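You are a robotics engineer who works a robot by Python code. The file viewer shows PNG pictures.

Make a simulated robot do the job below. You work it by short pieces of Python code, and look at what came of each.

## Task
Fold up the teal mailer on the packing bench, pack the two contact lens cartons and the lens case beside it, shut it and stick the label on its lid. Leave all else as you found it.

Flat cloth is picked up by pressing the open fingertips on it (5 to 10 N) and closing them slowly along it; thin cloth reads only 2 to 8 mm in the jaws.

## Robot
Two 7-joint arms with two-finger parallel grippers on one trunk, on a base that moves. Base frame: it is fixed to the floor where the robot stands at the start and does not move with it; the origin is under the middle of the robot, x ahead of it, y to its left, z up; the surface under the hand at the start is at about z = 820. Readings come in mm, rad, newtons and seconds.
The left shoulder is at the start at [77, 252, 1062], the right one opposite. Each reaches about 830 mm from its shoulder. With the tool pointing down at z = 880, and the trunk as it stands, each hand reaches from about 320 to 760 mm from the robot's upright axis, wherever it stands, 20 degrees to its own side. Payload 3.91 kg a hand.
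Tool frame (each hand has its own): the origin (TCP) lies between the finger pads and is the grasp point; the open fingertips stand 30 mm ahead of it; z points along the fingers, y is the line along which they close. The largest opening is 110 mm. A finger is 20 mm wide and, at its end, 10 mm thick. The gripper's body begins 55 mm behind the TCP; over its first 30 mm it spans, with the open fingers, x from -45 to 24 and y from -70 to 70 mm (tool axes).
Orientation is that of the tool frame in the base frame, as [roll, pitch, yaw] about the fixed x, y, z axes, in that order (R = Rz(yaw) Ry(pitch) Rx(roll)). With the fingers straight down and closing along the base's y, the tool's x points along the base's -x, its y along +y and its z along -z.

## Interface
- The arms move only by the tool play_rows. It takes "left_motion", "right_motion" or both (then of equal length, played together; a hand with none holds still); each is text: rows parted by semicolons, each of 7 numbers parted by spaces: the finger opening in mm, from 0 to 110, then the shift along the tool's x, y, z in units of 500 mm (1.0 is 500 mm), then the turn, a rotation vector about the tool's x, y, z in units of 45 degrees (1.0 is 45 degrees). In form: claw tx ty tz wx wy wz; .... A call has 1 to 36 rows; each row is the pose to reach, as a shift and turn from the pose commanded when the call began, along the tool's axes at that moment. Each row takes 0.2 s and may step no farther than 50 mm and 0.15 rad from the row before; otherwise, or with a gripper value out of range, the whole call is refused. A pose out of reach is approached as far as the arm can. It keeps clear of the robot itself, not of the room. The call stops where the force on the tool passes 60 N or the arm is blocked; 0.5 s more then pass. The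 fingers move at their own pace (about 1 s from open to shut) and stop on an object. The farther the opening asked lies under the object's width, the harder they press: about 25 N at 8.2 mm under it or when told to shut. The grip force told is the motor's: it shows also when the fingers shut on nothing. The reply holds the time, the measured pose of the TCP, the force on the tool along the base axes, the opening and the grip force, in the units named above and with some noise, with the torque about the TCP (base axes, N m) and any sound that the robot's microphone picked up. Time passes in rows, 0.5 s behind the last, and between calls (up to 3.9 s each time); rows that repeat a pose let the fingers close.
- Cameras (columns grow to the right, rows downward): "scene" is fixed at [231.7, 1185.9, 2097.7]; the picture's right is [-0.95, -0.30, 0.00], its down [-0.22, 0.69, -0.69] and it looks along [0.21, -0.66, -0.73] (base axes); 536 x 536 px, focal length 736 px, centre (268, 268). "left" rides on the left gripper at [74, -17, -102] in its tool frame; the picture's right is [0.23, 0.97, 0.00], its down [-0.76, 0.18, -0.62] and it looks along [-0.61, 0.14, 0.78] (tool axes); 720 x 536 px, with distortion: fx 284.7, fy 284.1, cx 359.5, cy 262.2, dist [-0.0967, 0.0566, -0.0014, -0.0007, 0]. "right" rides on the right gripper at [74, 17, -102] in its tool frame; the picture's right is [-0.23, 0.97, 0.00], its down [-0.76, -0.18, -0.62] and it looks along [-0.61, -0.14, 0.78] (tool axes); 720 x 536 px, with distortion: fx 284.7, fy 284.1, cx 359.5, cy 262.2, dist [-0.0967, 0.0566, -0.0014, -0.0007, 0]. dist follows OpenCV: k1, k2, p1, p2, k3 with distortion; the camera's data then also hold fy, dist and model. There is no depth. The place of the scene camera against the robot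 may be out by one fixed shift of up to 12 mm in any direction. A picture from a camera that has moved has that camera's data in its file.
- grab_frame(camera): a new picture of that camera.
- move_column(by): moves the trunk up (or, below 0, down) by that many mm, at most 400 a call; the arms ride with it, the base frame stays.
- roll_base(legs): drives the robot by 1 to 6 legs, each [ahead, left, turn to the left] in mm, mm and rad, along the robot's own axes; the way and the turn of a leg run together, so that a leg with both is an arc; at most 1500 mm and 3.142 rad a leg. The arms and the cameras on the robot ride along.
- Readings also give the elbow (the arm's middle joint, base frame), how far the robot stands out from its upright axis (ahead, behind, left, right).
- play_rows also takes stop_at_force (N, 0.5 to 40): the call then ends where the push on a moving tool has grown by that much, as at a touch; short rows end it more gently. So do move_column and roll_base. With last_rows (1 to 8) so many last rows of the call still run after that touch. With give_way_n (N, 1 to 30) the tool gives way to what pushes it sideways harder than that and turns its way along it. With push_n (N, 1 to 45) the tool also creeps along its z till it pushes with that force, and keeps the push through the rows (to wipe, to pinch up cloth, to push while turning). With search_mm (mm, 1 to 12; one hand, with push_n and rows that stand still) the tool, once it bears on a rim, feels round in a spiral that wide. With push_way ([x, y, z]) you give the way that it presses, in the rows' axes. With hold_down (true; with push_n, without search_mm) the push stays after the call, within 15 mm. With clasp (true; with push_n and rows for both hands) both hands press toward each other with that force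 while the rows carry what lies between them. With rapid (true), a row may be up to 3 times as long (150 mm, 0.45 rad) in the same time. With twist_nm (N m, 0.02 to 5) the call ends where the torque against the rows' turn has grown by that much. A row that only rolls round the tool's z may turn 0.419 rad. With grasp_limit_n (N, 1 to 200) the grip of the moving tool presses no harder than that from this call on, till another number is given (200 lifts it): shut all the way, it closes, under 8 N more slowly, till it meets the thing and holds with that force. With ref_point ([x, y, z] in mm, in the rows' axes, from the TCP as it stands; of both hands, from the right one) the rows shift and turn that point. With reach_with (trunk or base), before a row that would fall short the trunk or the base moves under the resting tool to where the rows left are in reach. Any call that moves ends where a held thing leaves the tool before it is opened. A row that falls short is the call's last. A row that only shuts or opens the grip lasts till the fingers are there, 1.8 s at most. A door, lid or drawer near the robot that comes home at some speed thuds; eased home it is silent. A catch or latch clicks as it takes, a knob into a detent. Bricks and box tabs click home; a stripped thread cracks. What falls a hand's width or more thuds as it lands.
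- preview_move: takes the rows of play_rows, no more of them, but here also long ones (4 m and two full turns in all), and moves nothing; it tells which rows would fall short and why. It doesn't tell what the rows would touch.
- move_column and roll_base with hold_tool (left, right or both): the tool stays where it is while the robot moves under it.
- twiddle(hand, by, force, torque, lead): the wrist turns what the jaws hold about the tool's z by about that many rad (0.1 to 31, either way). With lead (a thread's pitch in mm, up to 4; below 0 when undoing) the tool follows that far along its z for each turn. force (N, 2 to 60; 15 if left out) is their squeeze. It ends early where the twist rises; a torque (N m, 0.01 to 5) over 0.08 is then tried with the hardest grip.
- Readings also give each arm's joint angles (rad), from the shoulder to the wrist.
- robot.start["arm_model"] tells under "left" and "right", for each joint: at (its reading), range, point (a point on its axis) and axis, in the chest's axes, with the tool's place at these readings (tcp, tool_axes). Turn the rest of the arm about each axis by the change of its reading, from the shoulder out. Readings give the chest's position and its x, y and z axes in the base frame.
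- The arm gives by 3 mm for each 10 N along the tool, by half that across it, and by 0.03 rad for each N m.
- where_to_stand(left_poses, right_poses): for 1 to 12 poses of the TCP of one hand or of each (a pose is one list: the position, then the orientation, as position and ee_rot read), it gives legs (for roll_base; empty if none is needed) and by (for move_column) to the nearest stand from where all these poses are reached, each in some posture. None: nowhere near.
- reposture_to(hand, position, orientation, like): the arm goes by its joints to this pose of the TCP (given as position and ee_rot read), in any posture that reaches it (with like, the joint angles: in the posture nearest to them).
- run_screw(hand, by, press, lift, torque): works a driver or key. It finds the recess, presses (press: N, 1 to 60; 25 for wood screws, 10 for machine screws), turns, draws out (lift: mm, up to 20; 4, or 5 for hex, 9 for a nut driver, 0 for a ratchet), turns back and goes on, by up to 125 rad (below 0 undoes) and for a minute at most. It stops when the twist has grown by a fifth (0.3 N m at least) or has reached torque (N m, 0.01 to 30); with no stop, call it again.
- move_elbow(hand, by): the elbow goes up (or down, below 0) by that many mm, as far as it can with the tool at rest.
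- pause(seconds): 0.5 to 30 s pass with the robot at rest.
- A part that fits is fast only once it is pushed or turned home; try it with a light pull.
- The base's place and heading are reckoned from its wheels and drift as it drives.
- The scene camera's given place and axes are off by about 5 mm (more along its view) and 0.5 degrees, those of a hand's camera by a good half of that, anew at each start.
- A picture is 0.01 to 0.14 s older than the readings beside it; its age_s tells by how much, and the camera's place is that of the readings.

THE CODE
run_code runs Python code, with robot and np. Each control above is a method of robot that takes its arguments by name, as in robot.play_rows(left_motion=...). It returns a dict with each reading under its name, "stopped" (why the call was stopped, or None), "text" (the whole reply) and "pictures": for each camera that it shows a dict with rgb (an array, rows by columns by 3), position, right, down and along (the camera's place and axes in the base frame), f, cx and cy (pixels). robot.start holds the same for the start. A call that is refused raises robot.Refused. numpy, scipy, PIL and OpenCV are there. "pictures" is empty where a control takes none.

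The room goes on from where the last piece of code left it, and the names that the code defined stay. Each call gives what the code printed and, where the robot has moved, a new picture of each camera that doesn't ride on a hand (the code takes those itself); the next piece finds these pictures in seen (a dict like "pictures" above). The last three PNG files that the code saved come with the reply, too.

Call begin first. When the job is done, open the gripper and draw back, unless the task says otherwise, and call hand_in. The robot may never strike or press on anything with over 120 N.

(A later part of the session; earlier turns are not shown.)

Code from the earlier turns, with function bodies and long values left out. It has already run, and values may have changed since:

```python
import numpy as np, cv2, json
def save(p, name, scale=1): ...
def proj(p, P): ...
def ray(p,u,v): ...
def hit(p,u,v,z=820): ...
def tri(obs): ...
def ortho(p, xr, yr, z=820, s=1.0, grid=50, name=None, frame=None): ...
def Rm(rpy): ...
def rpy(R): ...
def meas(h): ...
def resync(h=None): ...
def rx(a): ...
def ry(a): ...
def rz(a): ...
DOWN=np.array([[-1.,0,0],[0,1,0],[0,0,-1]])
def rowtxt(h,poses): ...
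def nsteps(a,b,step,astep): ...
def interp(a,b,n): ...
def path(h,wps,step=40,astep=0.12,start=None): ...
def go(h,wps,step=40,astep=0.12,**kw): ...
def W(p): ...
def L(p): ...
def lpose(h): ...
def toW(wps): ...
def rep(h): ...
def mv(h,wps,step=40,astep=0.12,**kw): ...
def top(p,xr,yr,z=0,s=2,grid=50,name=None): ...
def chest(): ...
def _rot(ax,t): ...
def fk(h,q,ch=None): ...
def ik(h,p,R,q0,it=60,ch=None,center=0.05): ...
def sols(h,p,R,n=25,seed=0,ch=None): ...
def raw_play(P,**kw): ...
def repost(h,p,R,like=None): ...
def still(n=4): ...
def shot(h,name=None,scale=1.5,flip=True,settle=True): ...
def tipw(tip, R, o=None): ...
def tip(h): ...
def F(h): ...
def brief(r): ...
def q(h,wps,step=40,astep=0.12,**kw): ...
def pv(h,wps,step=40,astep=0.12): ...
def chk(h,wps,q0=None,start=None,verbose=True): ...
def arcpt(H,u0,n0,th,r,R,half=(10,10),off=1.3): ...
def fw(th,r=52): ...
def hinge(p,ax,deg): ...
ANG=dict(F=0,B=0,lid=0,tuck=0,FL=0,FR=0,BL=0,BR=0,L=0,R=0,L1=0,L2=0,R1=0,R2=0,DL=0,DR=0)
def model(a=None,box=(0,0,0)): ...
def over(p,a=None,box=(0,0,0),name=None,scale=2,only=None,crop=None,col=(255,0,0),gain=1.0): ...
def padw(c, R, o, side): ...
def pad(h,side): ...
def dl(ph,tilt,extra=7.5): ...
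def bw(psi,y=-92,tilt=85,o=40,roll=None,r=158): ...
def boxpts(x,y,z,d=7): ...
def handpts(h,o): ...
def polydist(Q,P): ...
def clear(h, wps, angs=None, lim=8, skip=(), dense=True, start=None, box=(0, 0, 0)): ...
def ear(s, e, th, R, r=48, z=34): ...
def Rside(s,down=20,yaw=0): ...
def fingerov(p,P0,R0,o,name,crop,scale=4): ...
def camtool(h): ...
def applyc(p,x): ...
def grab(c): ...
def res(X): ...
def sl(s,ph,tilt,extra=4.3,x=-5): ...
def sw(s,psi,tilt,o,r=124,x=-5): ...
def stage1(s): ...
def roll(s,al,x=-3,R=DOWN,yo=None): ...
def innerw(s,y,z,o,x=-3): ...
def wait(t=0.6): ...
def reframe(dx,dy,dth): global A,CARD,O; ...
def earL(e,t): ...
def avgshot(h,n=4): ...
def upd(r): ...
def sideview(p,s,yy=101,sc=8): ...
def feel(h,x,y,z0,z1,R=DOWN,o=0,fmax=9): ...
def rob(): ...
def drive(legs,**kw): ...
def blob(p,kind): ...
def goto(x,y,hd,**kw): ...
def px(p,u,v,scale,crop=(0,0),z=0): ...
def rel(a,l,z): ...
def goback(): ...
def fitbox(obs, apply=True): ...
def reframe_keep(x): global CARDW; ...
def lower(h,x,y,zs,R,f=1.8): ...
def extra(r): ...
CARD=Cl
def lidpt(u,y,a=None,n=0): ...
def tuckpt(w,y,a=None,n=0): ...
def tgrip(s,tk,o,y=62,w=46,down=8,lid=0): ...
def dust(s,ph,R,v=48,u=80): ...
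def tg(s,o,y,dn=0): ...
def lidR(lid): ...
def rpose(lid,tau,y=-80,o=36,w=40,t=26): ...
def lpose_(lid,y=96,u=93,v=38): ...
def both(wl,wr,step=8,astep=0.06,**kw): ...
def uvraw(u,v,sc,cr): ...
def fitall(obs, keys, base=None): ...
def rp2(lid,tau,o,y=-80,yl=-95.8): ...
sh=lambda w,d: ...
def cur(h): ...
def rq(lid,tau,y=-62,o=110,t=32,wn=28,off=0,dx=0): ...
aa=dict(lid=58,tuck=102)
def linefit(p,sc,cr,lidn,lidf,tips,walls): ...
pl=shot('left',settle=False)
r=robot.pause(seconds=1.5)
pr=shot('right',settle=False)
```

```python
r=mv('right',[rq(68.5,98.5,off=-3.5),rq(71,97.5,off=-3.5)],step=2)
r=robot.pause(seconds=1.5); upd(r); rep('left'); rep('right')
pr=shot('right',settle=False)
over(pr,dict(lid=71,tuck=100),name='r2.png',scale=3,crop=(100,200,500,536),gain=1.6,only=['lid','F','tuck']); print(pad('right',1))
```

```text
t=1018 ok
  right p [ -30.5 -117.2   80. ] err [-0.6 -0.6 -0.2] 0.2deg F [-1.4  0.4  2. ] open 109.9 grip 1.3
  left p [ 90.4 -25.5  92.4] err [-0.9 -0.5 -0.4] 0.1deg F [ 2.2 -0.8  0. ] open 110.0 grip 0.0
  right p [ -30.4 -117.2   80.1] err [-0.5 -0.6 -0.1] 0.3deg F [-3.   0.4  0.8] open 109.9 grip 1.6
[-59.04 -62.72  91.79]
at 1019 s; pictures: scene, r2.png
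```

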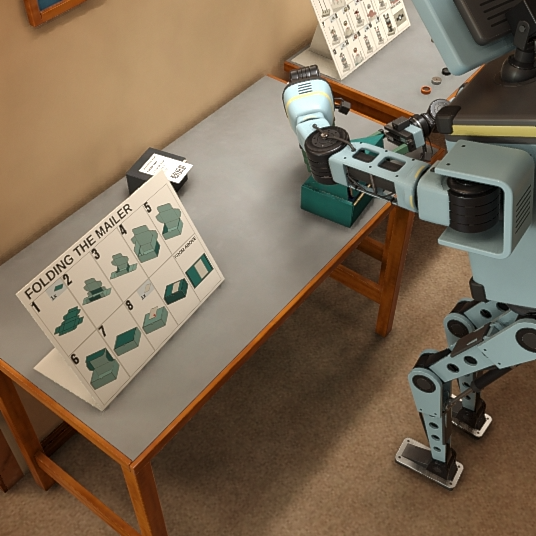

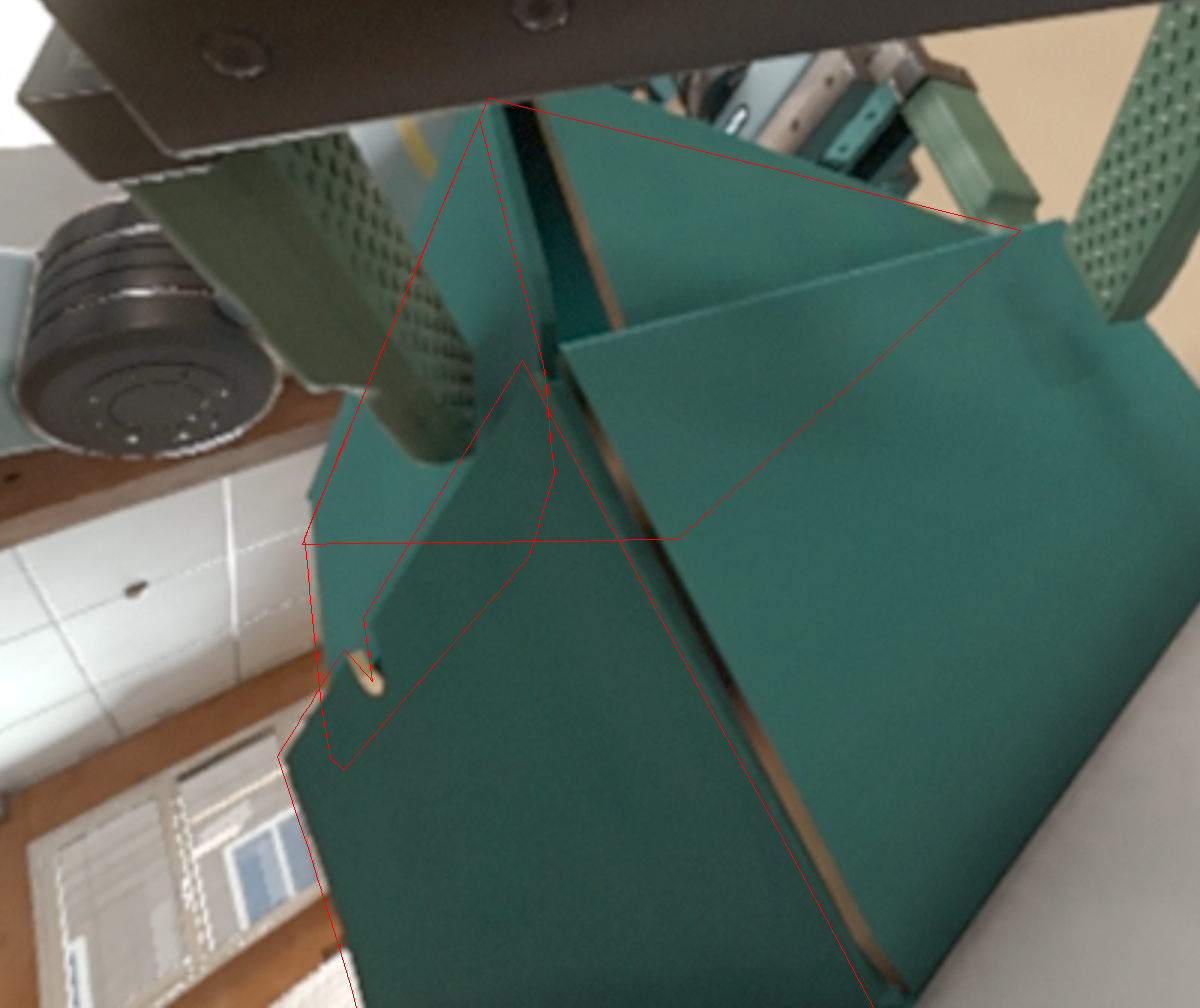

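```python
c=cur('right')
for k in range(1,9):
    q('right',[sh(c,[-0.2*1.5*k,0,-1.5*k])],step=2); r=robot.pause(seconds=0.7); upd(r)
    print(k,pad('right',1).round(1),F('right').round(1),F('left').round(1))
    if F('right')[2]>7: break
pr=shot('right',settle=False)
over(pr,[dict(lid=66,tuck=104),dict(lid=69,tuck=102)],name='r2.png',scale=3,crop=(100,200,500,536),gain=1.6,only=['lid'])
```

```text
1 [-59.3 -62.4  90.4] [-1.4 -0.6  0.2] [1.6 0.3 0.6]
2 [-60.2 -63.3  88.4] [-1.2  0.3  1.5] [ 1.7 -0.4  0.7]
3 [-60.4 -62.6  87.4] [-1.8  0.1  2.5] [ 1.9 -0.4  0.1]
4 [-60.3 -61.6  85.9] [-2.5  0.6  0.5] [ 1.9 -0.3 -0.1]
5 [-60.6 -61.5  85.3] [-0.6 -0.7  1.5] [ 0.  -0.1 -0.3]
6 [-61.8 -62.7  83.7] [-1.7 -0.3  2.3] [1.1 0.1 0.4]
7 [-61.4 -62.4  83.5] [-0.8 -0.8  4.9] [ 1.9 -0.3  0.4]
8 [-61.4 -62.4  83.4] [-1.3 -1.8  7.7] [ 2.2 -0.3 -1. ]
at 1028 s; pictures: scene, r2.png
```

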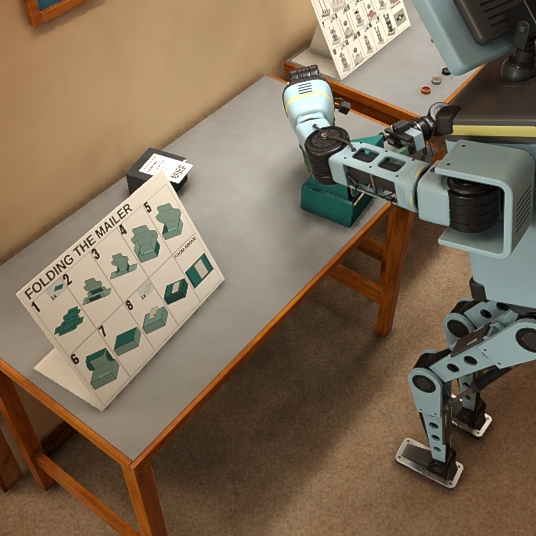

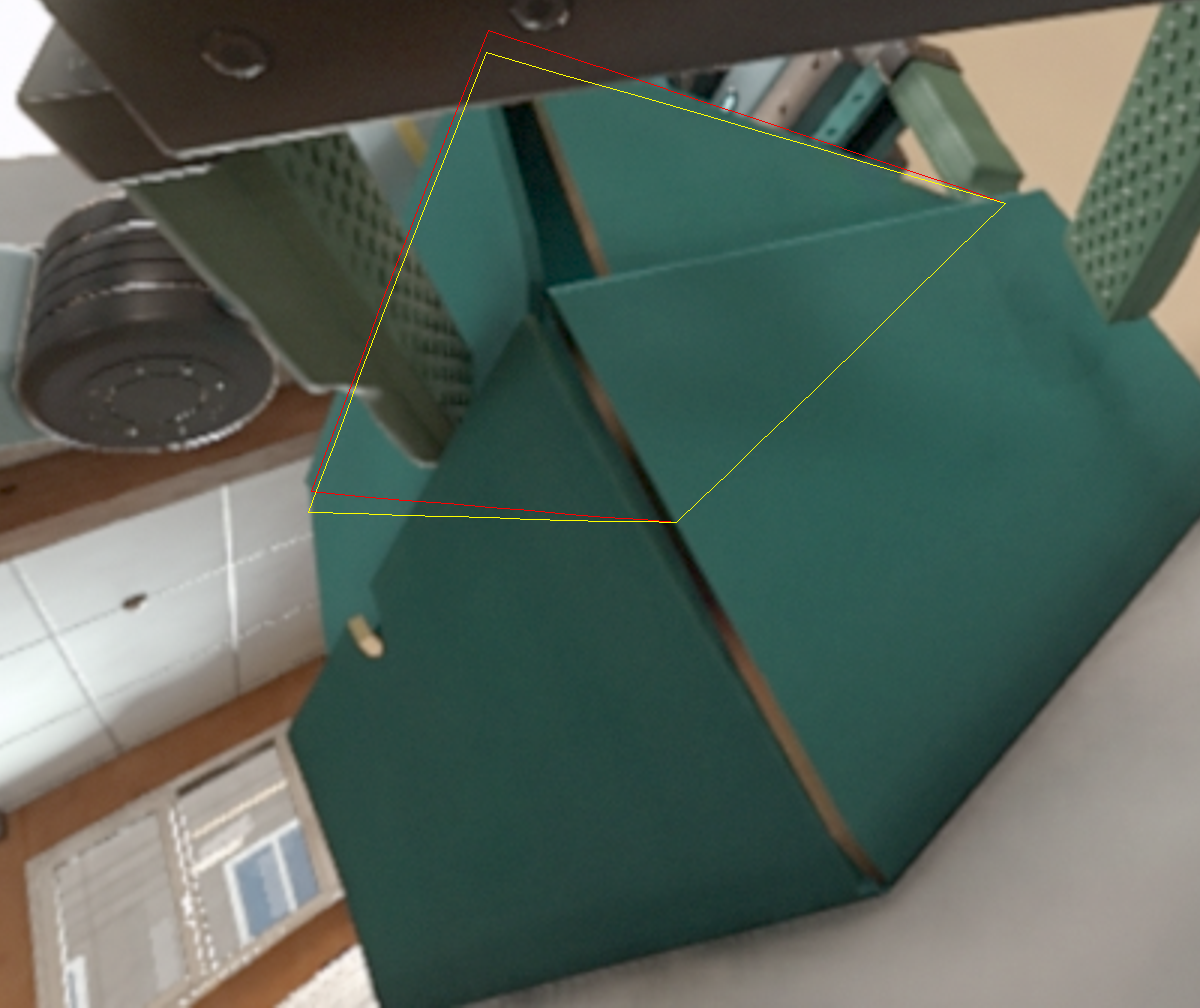

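```python
def lq(lid,u=92,y=15,off=0,o=110):
    R=ry(np.clip(93-lid,0,16))@DOWN
    c=lidpt(u,y,dict(lid=lid),n=1.3+off)
    return tipw(c-10*R[:,0],R,o)
c=cur('left')
lp=[sh(c,[8,0,0]),sh(c,[14,10,45]),lq(66,u=40,off=30),lq(66,off=25),lq(66,off=10)]
clear('left',lp,angs=dict(lid=66,tuck=102),lim=15); chk('left',lp+[lq(93)]); pv('left',lp+[lq(80),lq(93)])
r=mv('left',lp[:1],step=3); wait(0.6); rep('right')
r=mv('left',lp[1:],step=12); wait(0.6); rep('right')
pr=shot('right',settle=False); pl=shot('left',settle=False)
over(pr,[dict(lid=66,tuck=104),dict(lid=69,tuck=102)],name='r2.png',scale=3,crop=(100,200,500,536),gain=1.6,only=['lid'])
over(pl,dict(lid=66,tuck=102),name='l.png',scale=1.5,gain=1.3,only=['lid','B','F','L','R'])
```

```text
clear: {'finger-B': (9.4, 0), 'finger-lid': (10.4, 1)}
rows 10 maxerr 0.0 margin,joint,row (np.float64(0.3), 6, 2) q [ 1.93  0.28 -1.73  1.78  1.51 -1.42  1.58] elbow [-37.62 318.49 349.37]
preview: every row is in reach
t=1029 ok
  left p [ 97.6 -24.5  93.3] err [-1.7  0.5  0.5] 0.1deg F [ 0.5 -0.1  1. ] open 110.0 grip 0.1
  right p [ -33.  -116.9   70.9] err [-0.7 -0.3  2.7] 0.9deg F [-0.8 -2.1  8.1] open 110.0 grip 1.2
t=1033 ok
  left p [ 10.8  16.5 159.1] err [-2.8  1.5  2. ] 0.1deg F [-0.1  0.2  0. ] open 110.0 grip 0.0
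  right p [ -33.1 -117.1   69.8] err [-0.8 -0.5  1.6] 1.0deg F [-0.7 -1.5  7.3] open 110.0 grip 1.3
at 1034 s; pictures: scene, r2.png, l.png
```

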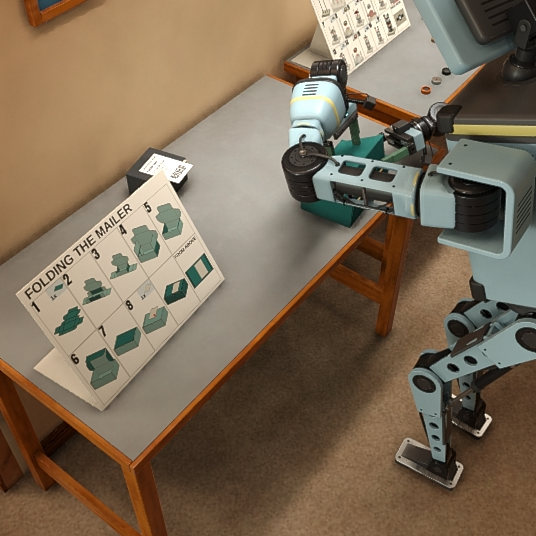

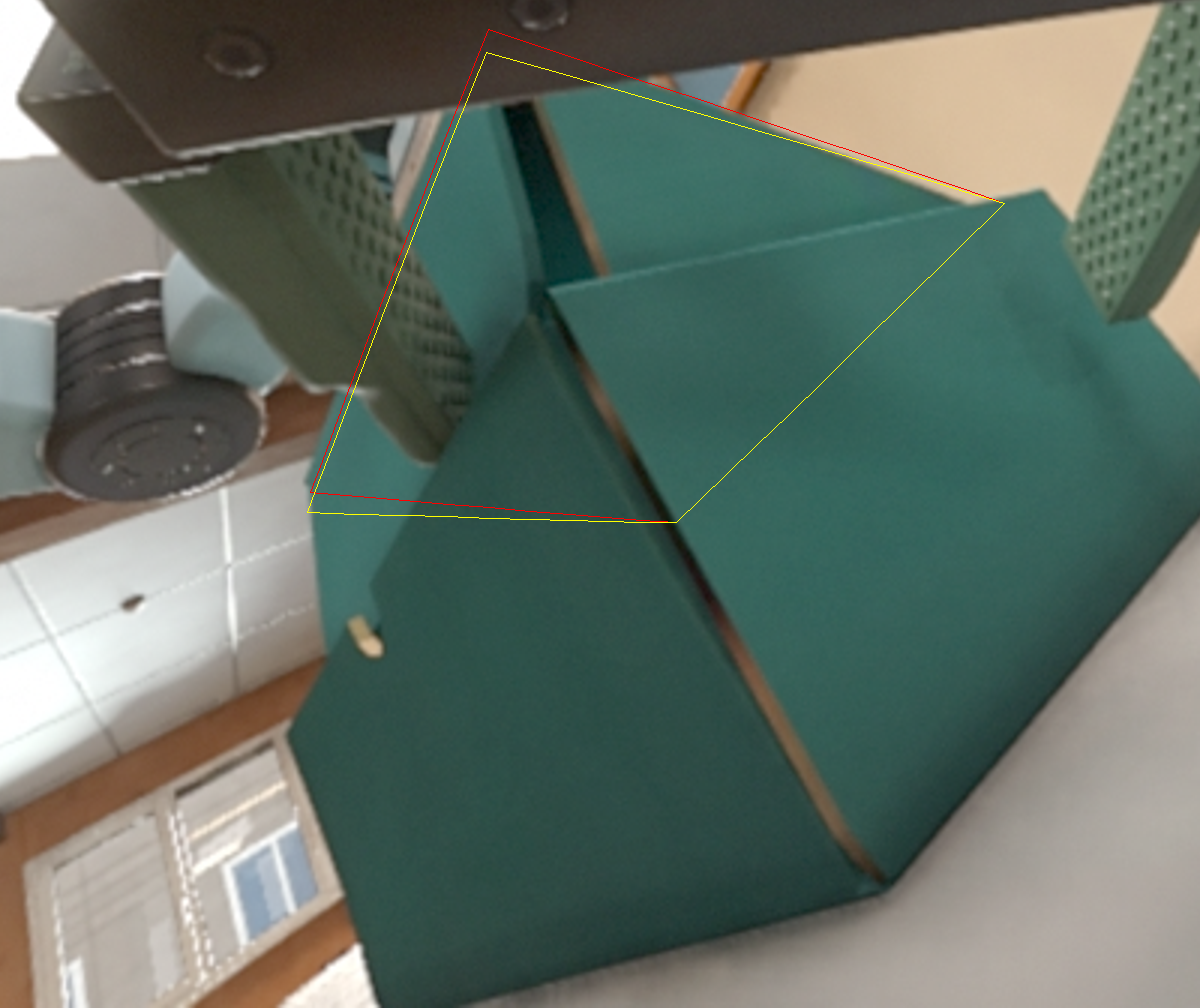

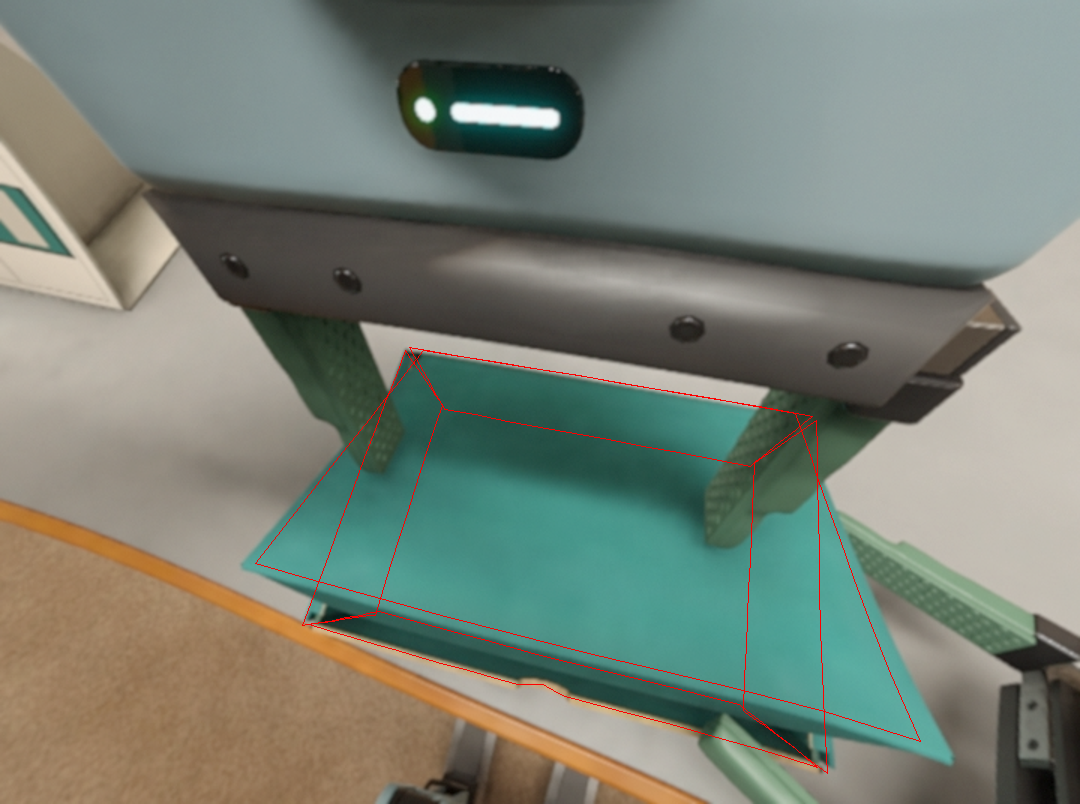

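```python
r=mv('left',[lq(65,off=4),lq(68),lq(72)],step=2.5,stop_at_force=14); wait(0.6); rep('left'); rep('right')
pr=shot('right',settle=False); pl=shot('left',settle=False)
over(pr,[dict(lid=72,tuck=98)],name='r2.png',scale=3,crop=(100,200,500,536),gain=1.6,only=['lid'])
over(pl,dict(lid=72,tuck=102),name='l.png',scale=1.5,gain=1.3,only=['lid','F'])
```

```text
t=1036 ok
  left p [  2.5  17.4 141.2] err [-2.6  2.4  1.7] 0.2deg F [0.6 1.2 3.5] open 109.9 grip 0.2
  left p [  2.3  17.5 140.9] err [-2.7  2.5  1.4] 0.2deg F [0.8 0.1 4. ] open 109.9 grip 0.0
  right p [ -33.4 -117.1   69.8] err [-1.1 -0.5  1.6] 1.0deg F [-0.3 -1.   8. ] open 110.0 grip 1.1
at 1037 s; pictures: scene, r2.png, l.png
```

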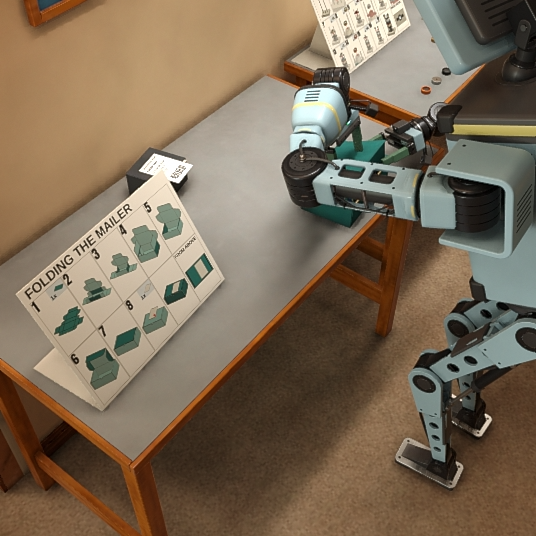

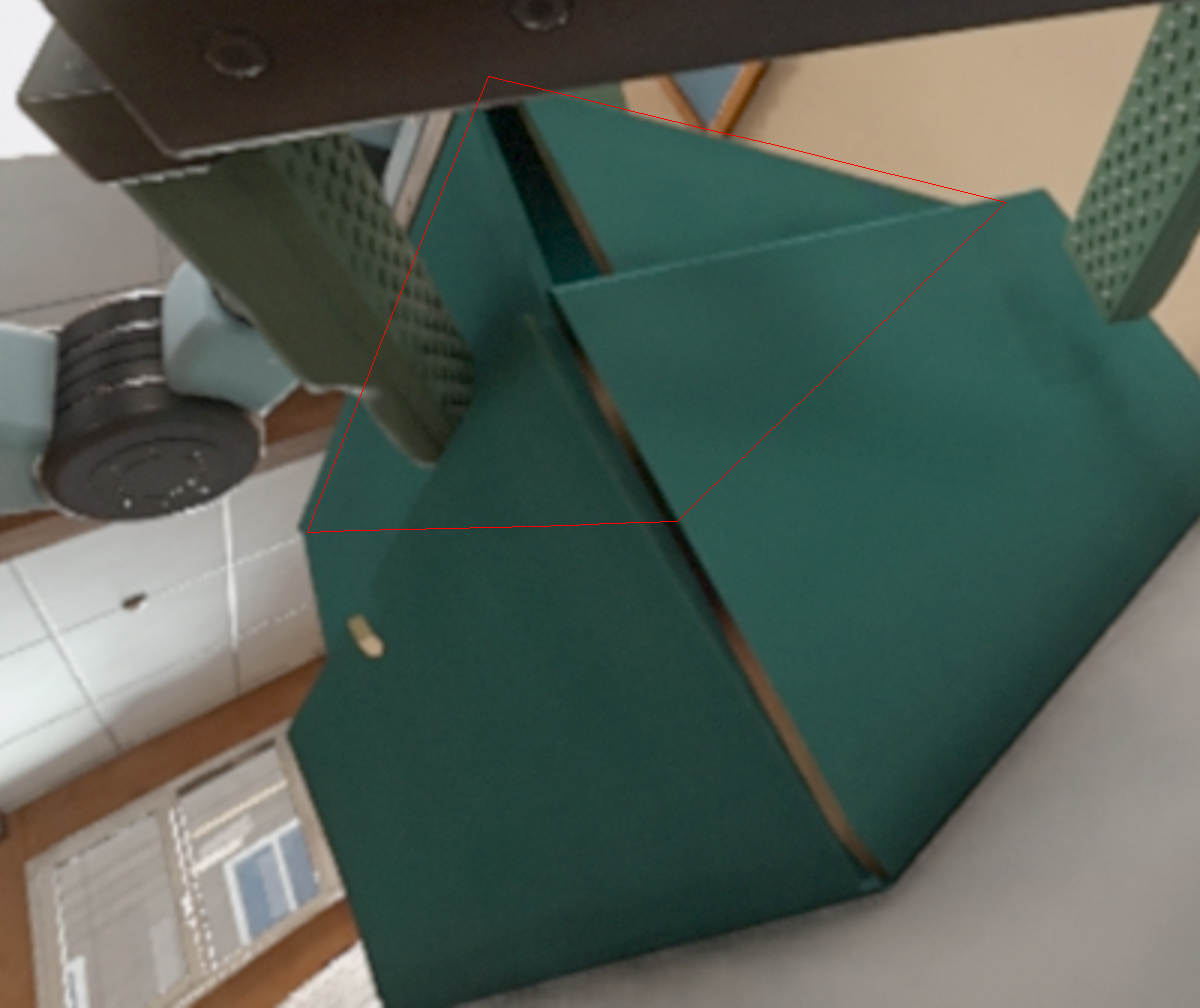

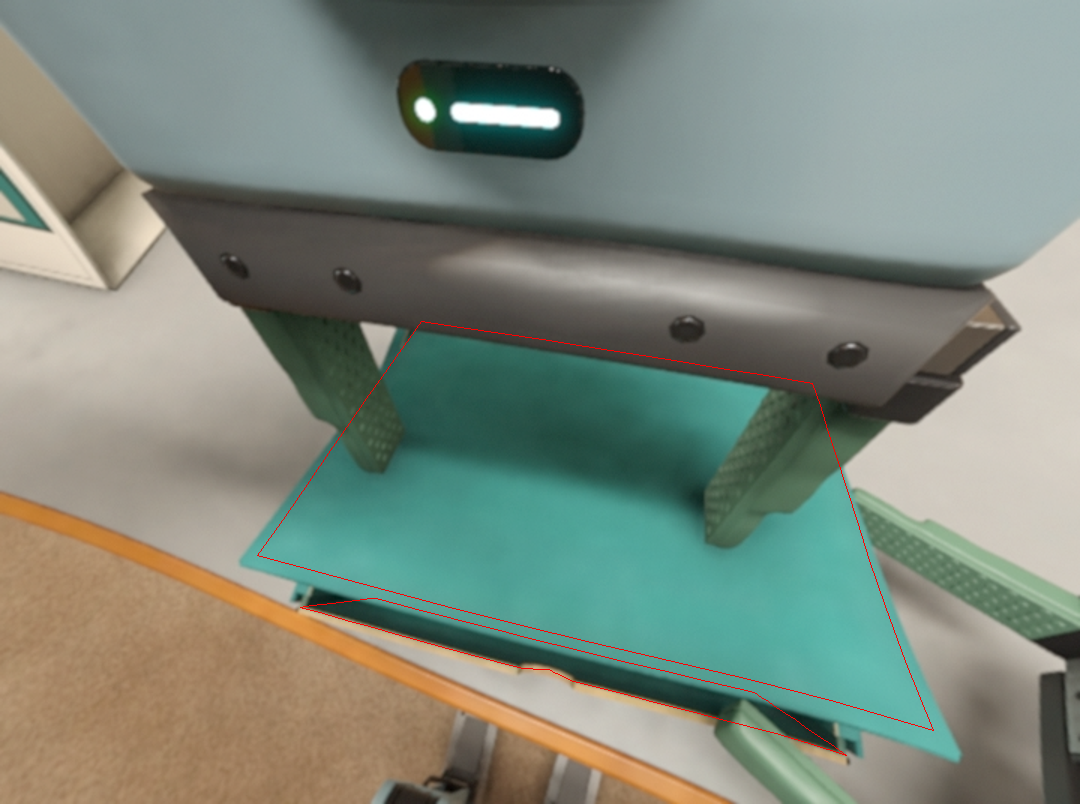

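```python
c=cur('right')
r=mv('right',[sh(c,[0,0,6]),sh(c,[-8,-3,9]),sh(c,[-25,-20,12])],step=3)
r=mv('right',[sh(c,[-40,-50,20])],step=10)
r=mv('left',[lq(78),lq(84),lq(89)],step=2.5,stop_at_force=12); wait(0.6); rep('left')
pr=shot('right',settle=False); pl=shot('left',settle=False)
over(pr,[dict(lid=89,tuck=92)],name='r2.png',scale=2.5,crop=(150,200,650,536),gain=1.6,only=['lid'])
over(pl,dict(lid=89,tuck=92),name='l.png',scale=1.5,gain=1.3,only=['lid'])
```

```text
t=1040 ok
  right p [ -57.4 -135.8   81.5] err [-0.1  0.8  1.3] 0.2deg F [ 0.5  0.3 -0.5] open 109.4 grip 0.0
t=1041 ok
  right p [ -74.  -166.7   86.9] err [-1.7 -0.1 -1.3] 0.1deg F [-0.3  0.4  0.6] open 109.4 grip 0.0
t=1044 ok
  left p [ -7.2  16.4 117.8] err [-0.2  1.4  1.7] 0.2deg F [-0.3 -0.2  2.1] open 109.9 grip 0.1
  left p [ -7.2  16.4 117.6] err [-0.2  1.4  1.5] 0.4deg F [ 0.4 -0.5  1.1] open 109.9 grip 0.1
at 1045 s; pictures: scene, r2.png, l.png
```

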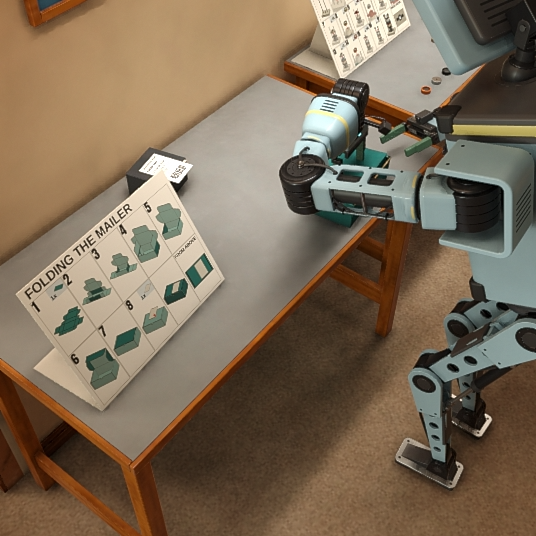

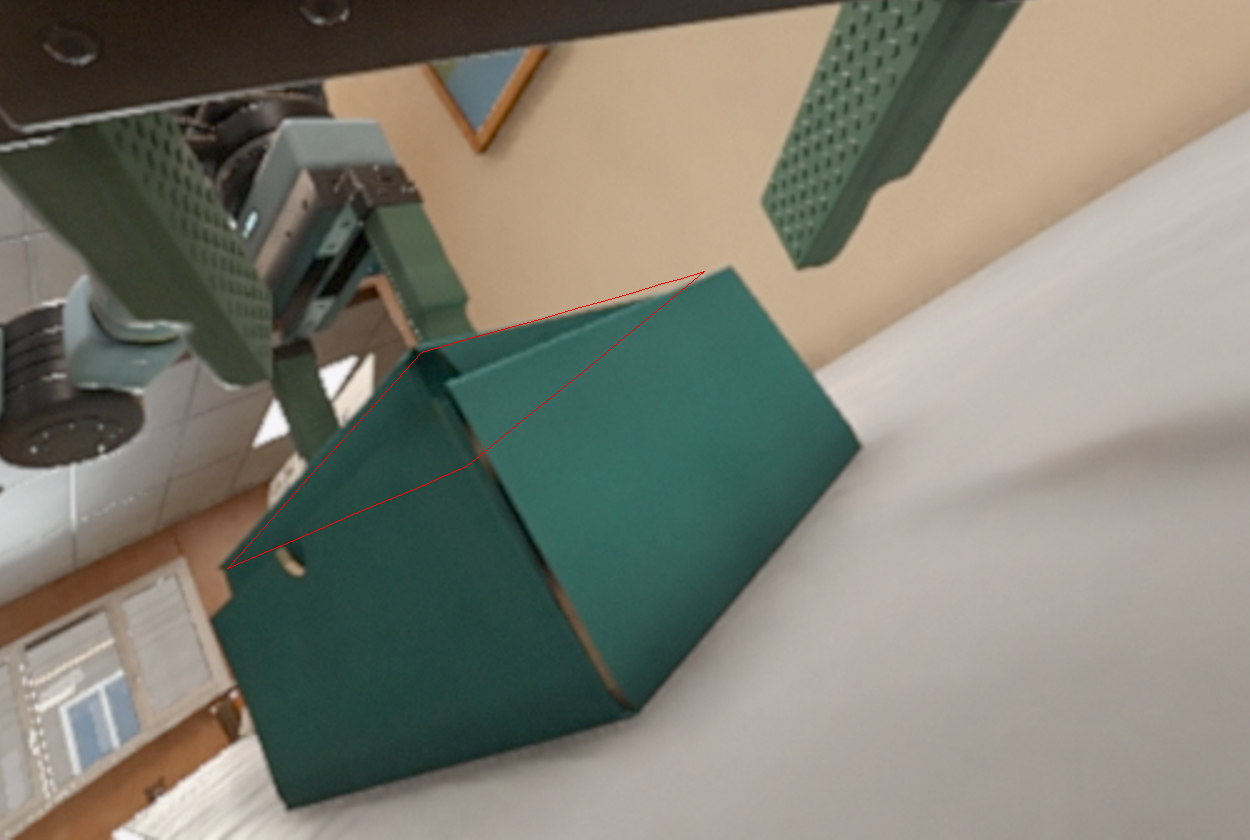

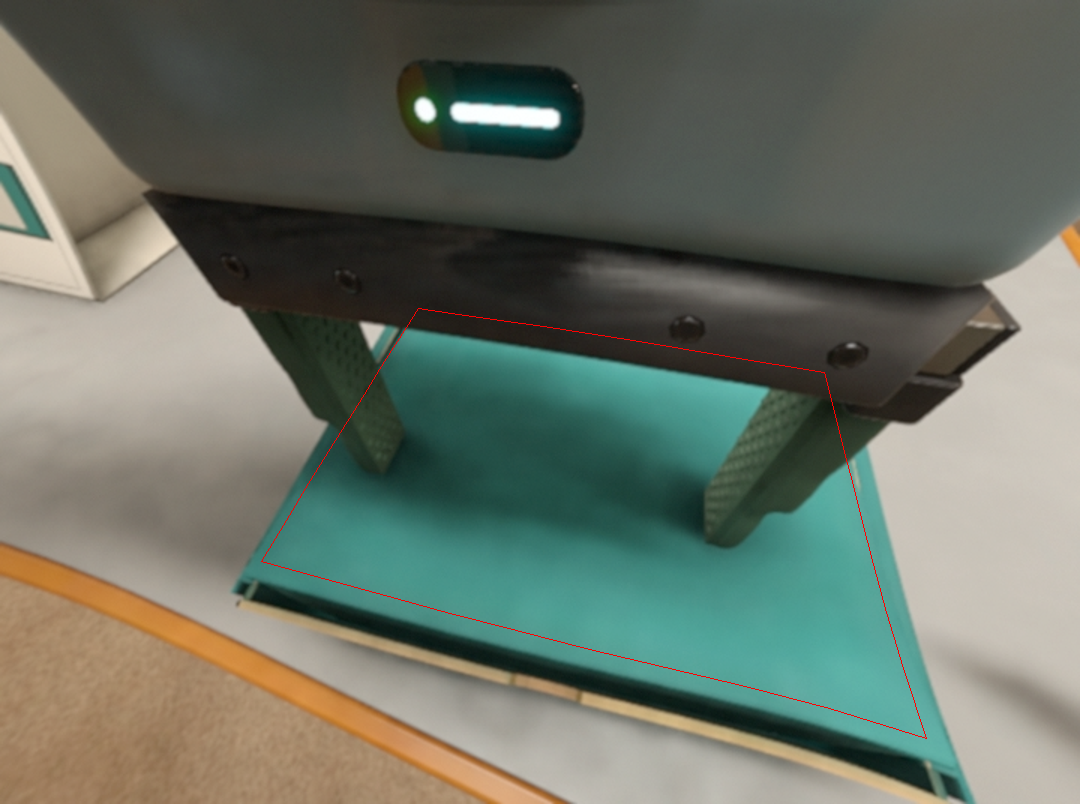

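```python
q('left',[lq(92)],step=2); wait(0.6); print(tip('left').round(1),F('left').round(1))
c=cur('left')
for k in range(1,12):
    q('left',[sh(c,[0,0,-1.5*k])],step=2); r=robot.pause(seconds=0.6); upd(r); extra(r)
    print(k,tip('left').round(1),F('left').round(1))
    if F('left')[2]>9: break
pr=shot('right',settle=False); pl=shot('left',settle=False)
over(pr,name='r2.png',scale=2.5,crop=(150,200,650,536),gain=1.6,only=['none'])
over(pl,name='l.png',scale=1.5,gain=1.3,only=['none'])
```

```text
[-10.6  17.1  83.9] [-1.1  0.3  1.2]
1 [-12.2  16.9  80.8] [1.  2.2 0.3]
2 [-11.9  15.7  78.8] [-0.3 -0.5  1.6]
3 [-11.1  16.6  79. ] [ 0.1 -0.3  1.3]
4 [-12.4  15.9  76.6] [-1.1 -0.8  2.1]
5 [-11.5  16.1  74.6] [-1.3 -1.2  2.6]
6 [-11.5  16.1  74.6] [-1.   0.3  4.7]
7 [-11.5  16.1  74.4] [-1.1  1.3  8.7]
8 [-11.4  16.1  74.4] [-1.4  1.7 11.5]
at 1055 s; pictures: scene, r2.png, l.png
```

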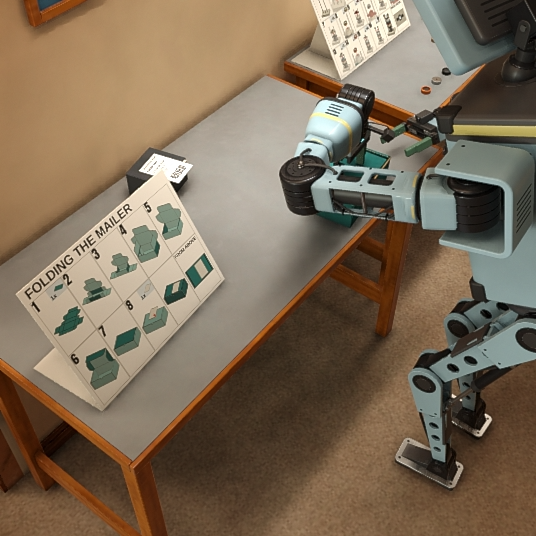

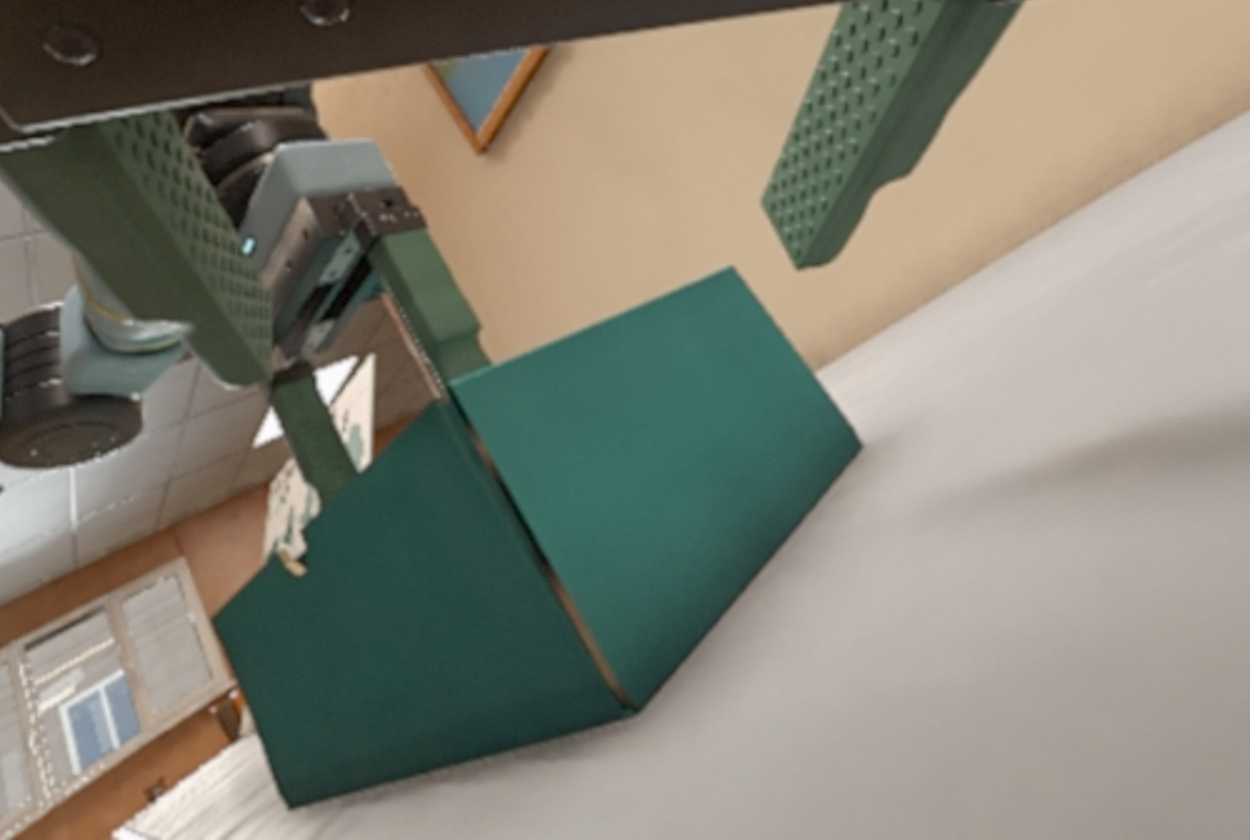

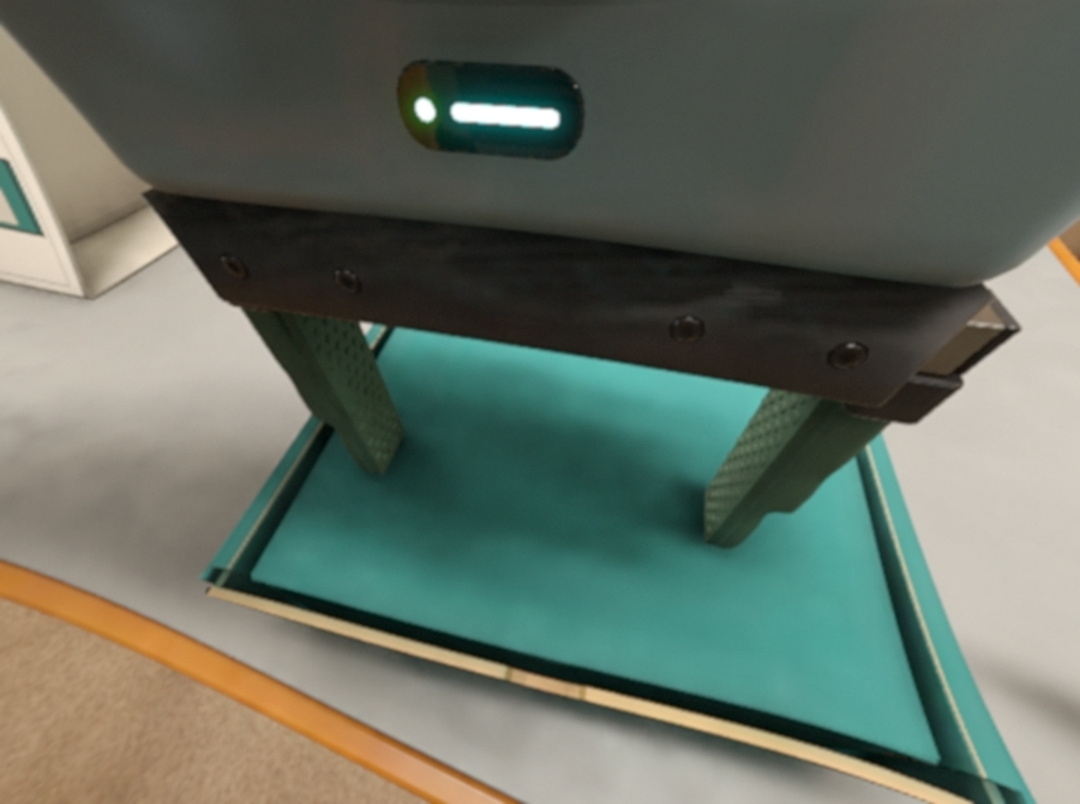

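```python
q('left',[sh(c,[0,0,-9.5])],step=1); r=robot.pause(seconds=8); upd(r); print(F('left'))
for dz in (-6,-3,0,4,8,14,25):
    q('left',[sh(c,[0,0,dz])],step=1.5); r=robot.pause(seconds=0.8); upd(r); print(dz,tip('left').round(1),F('left').round(1))
pr=shot('right',settle=False); pl=shot('left',settle=False)
over(pr,name='r2.png',scale=2.5,crop=(150,200,650,536),gain=1.6,only=['none'])
over(pl,name='l.png',scale=1.5,gain=1.3,only=['none'])
```

```text
[-1.    0.23  7.8 ]
-6 [-11.4  16.1  74.7] [-0.5 -0.4  0.3]
-3 [-10.6  17.5  78.4] [-0.4 -0.1  0.3]
0 [-12.2  16.6  81.6] [ 0.2 -0.1  0.7]
4 [-12.   16.5  86. ] [-0.1  0.6 -0.9]
8 [-12.3  15.2  89.8] [-0.8  0.1 -0.4]
14 [-10.7  16.4  97.6] [-0.3 -0.1  0.1]
25 [-11.2  17.5 106.8] [0.9 0.2 0.1]
at 1076 s; pictures: scene, r2.png, l.png
```

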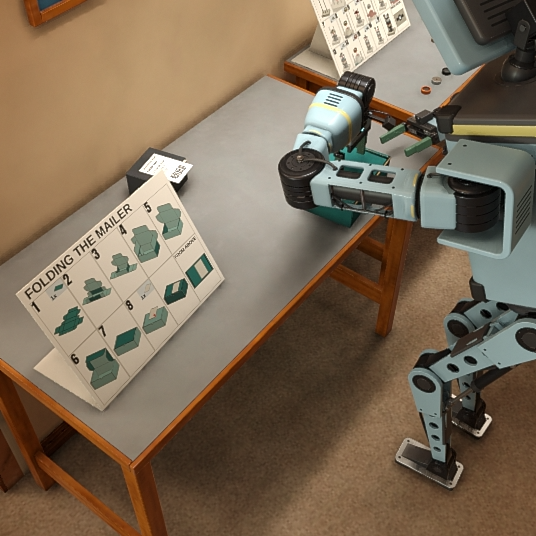

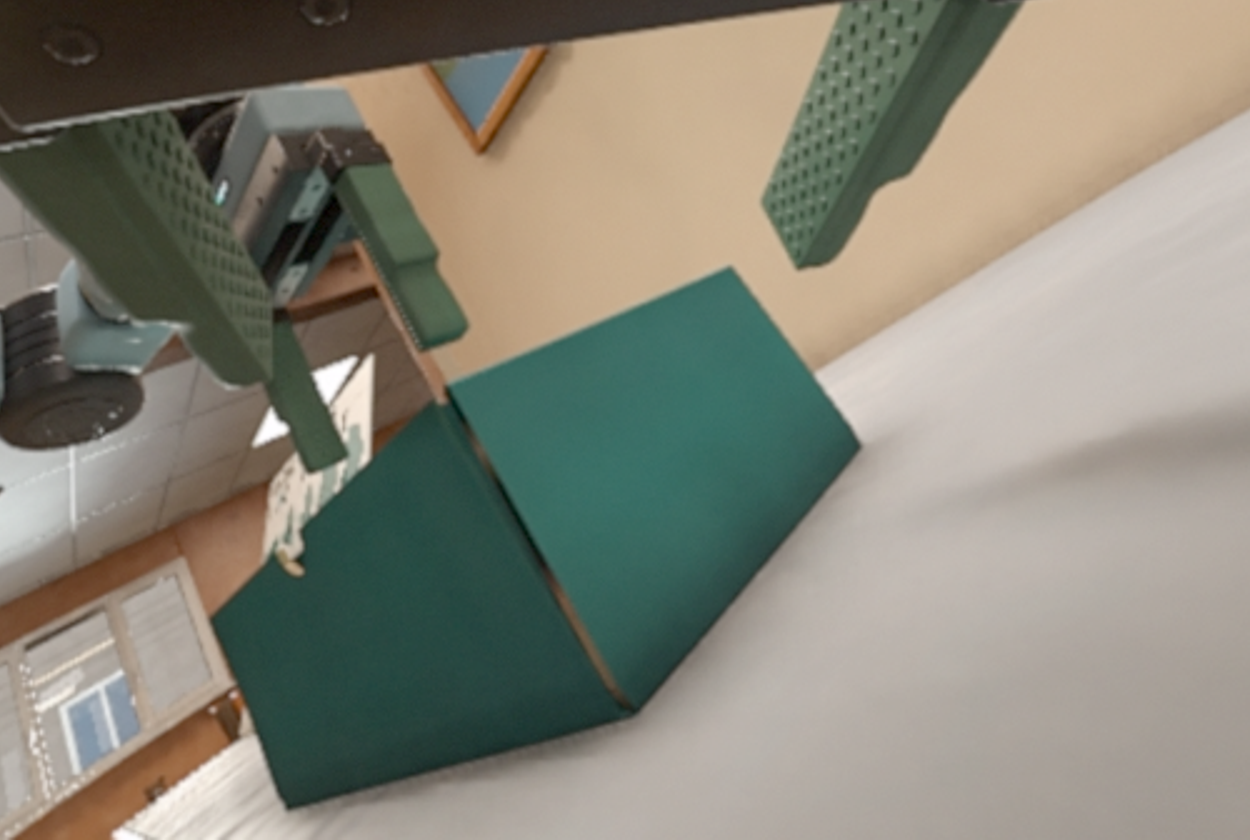

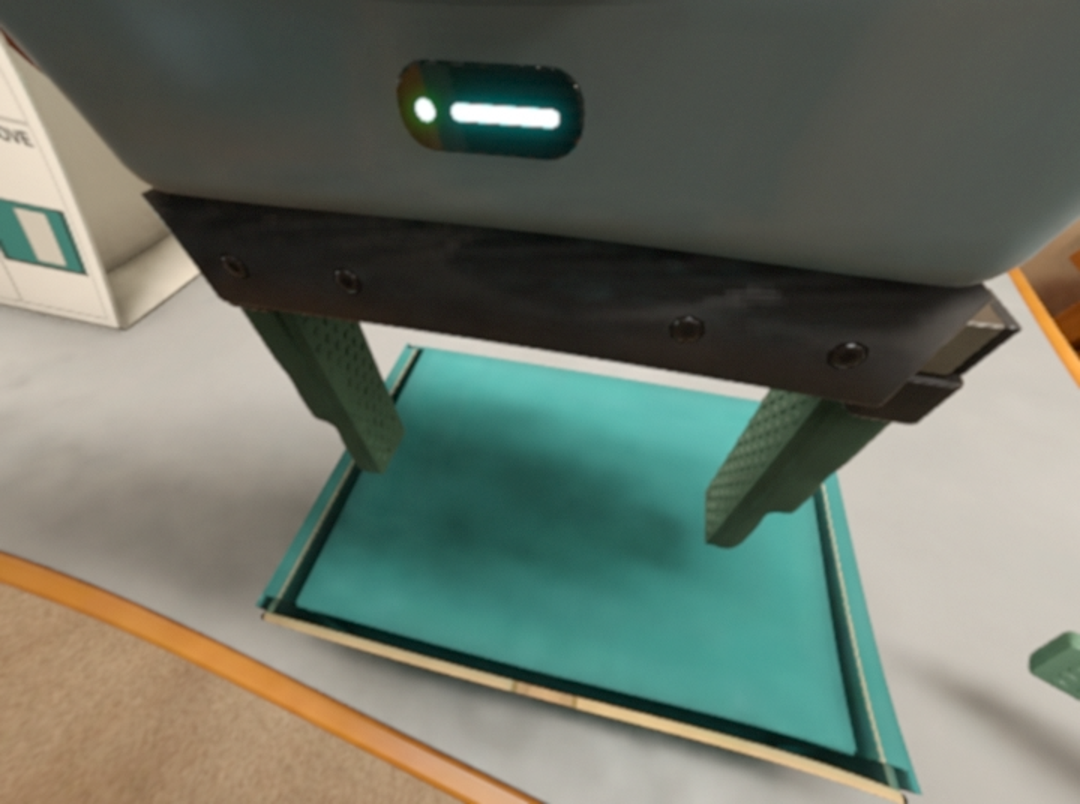

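```python
ANG.update(lid=96.5,tuck=88)
print(rob(), CARD.round(0))
c=cur('right')
wr=[sh(c,[0,-30,70]),tipw((-20,-230,250),rx(25)@DOWN,110)]
clear('right',wr); chk('right',wr)
if pv('right',wr): mv('right',wr,step=25)
wl=[tipw((0,40,200),DOWN,110),tipw((170,150,200),rz(10)@ry(-20)@DOWN,110)]
clear('left',wl); chk('left',wl)
if pv('left',wl): mv('left',wl,step=25)
pl=shot('left','l.png',scale=1.8)
```

```text
(array([-437.7 ,   30.45]), np.float64(-3.5878539746110008)) [[117. 826.   2.]
 [117. 394.   2.]
 [260. 391. 264.]
 [267. 823. 264.]]
clear: {}
rows 12 maxerr 0.0 margin,joint,row (np.float64(0.15), 4, 4) q [ 1.61  1.02 -0.87  1.97  1.86 -1.68  0.91] elbow [-230.14 -507.06  318.18]
preview: every row is in reach
t=1079 ok
  right p [ -18.9 -241.7  276.8] err [ 1.1  1.  -0.4] 0.4deg F [ 0.5 -0.3 -0.4] open 109.4 grip 0.0
clear: {}
rows 11 maxerr 0.0 margin,joint,row (np.float64(0.38), 6, 0) q [ 2.1   0.53 -1.65  1.61  1.36 -1.47  1.33] elbow [-61.23 402.68 406.41]
preview: every row is in reach
t=1082 ok
  left p [158.9 148.3 228.9] err [-0.9  0.   0.7] 0.6deg F [-0.1 -0.1 -0.4] open 110.0 grip 0.2
at 1082 s; pictures: scene, l.png
```

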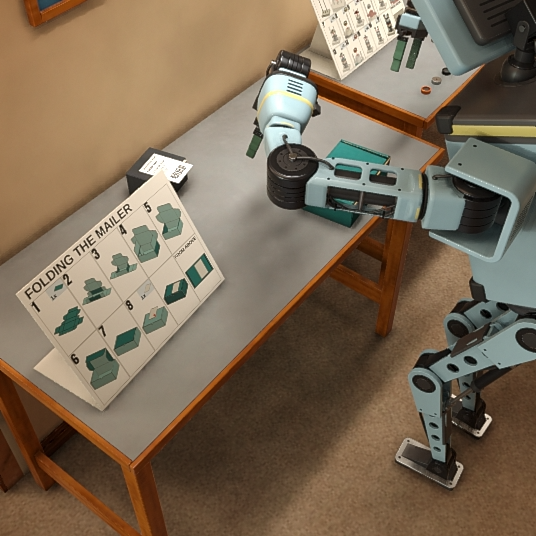

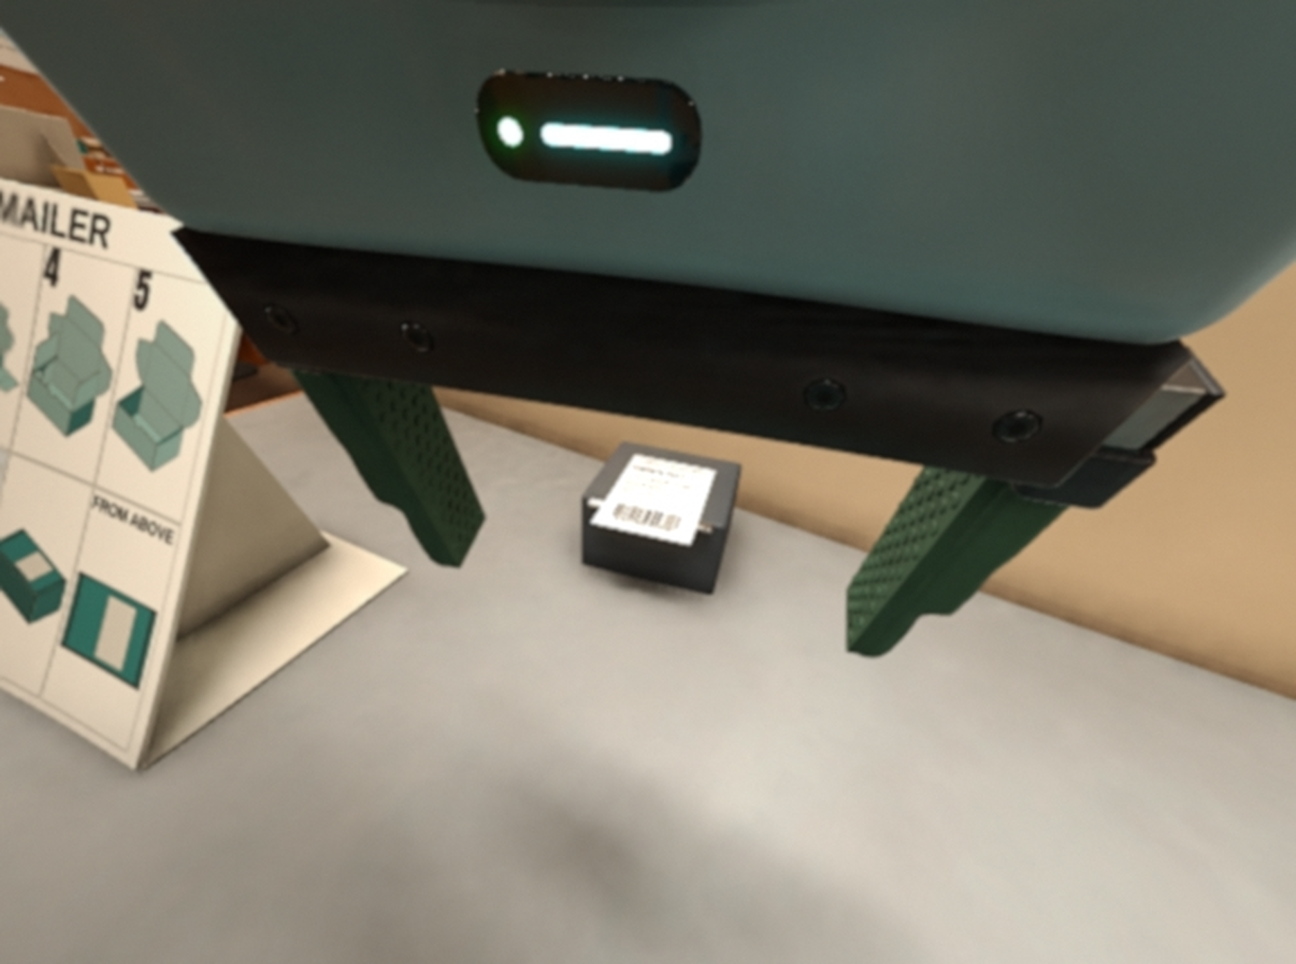

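```python
PD=[pl]
wl=[tipw((300,195,135),rz(8)@ry(-25)@DOWN,110)]
clear('left',wl); chk('left',wl)
if pv('left',wl): 
    mv('left',wl,step=25); PD.append(shot('left','l1.png',scale=1.8)); print(L(PD[-1]['position']))
```

```text
clear: {}
rows 6 maxerr 0.0 margin,joint,row (np.float64(0.48), 6, 0) q [ 1.87  0.4  -1.49  1.04  1.14 -1.28  0.89] elbow [-45.38 358.57 337.99]
preview: every row is in reach
t=1084 ok
  left p [285.8 194.  161.7] err [-1.6  0.8 -0.5] 0.2deg F [ 0.3  0.6 -0.8] open 110.0 grip 0.1
[181.85 159.19 225.05]
at 1084 s; pictures: scene, l1.png
```

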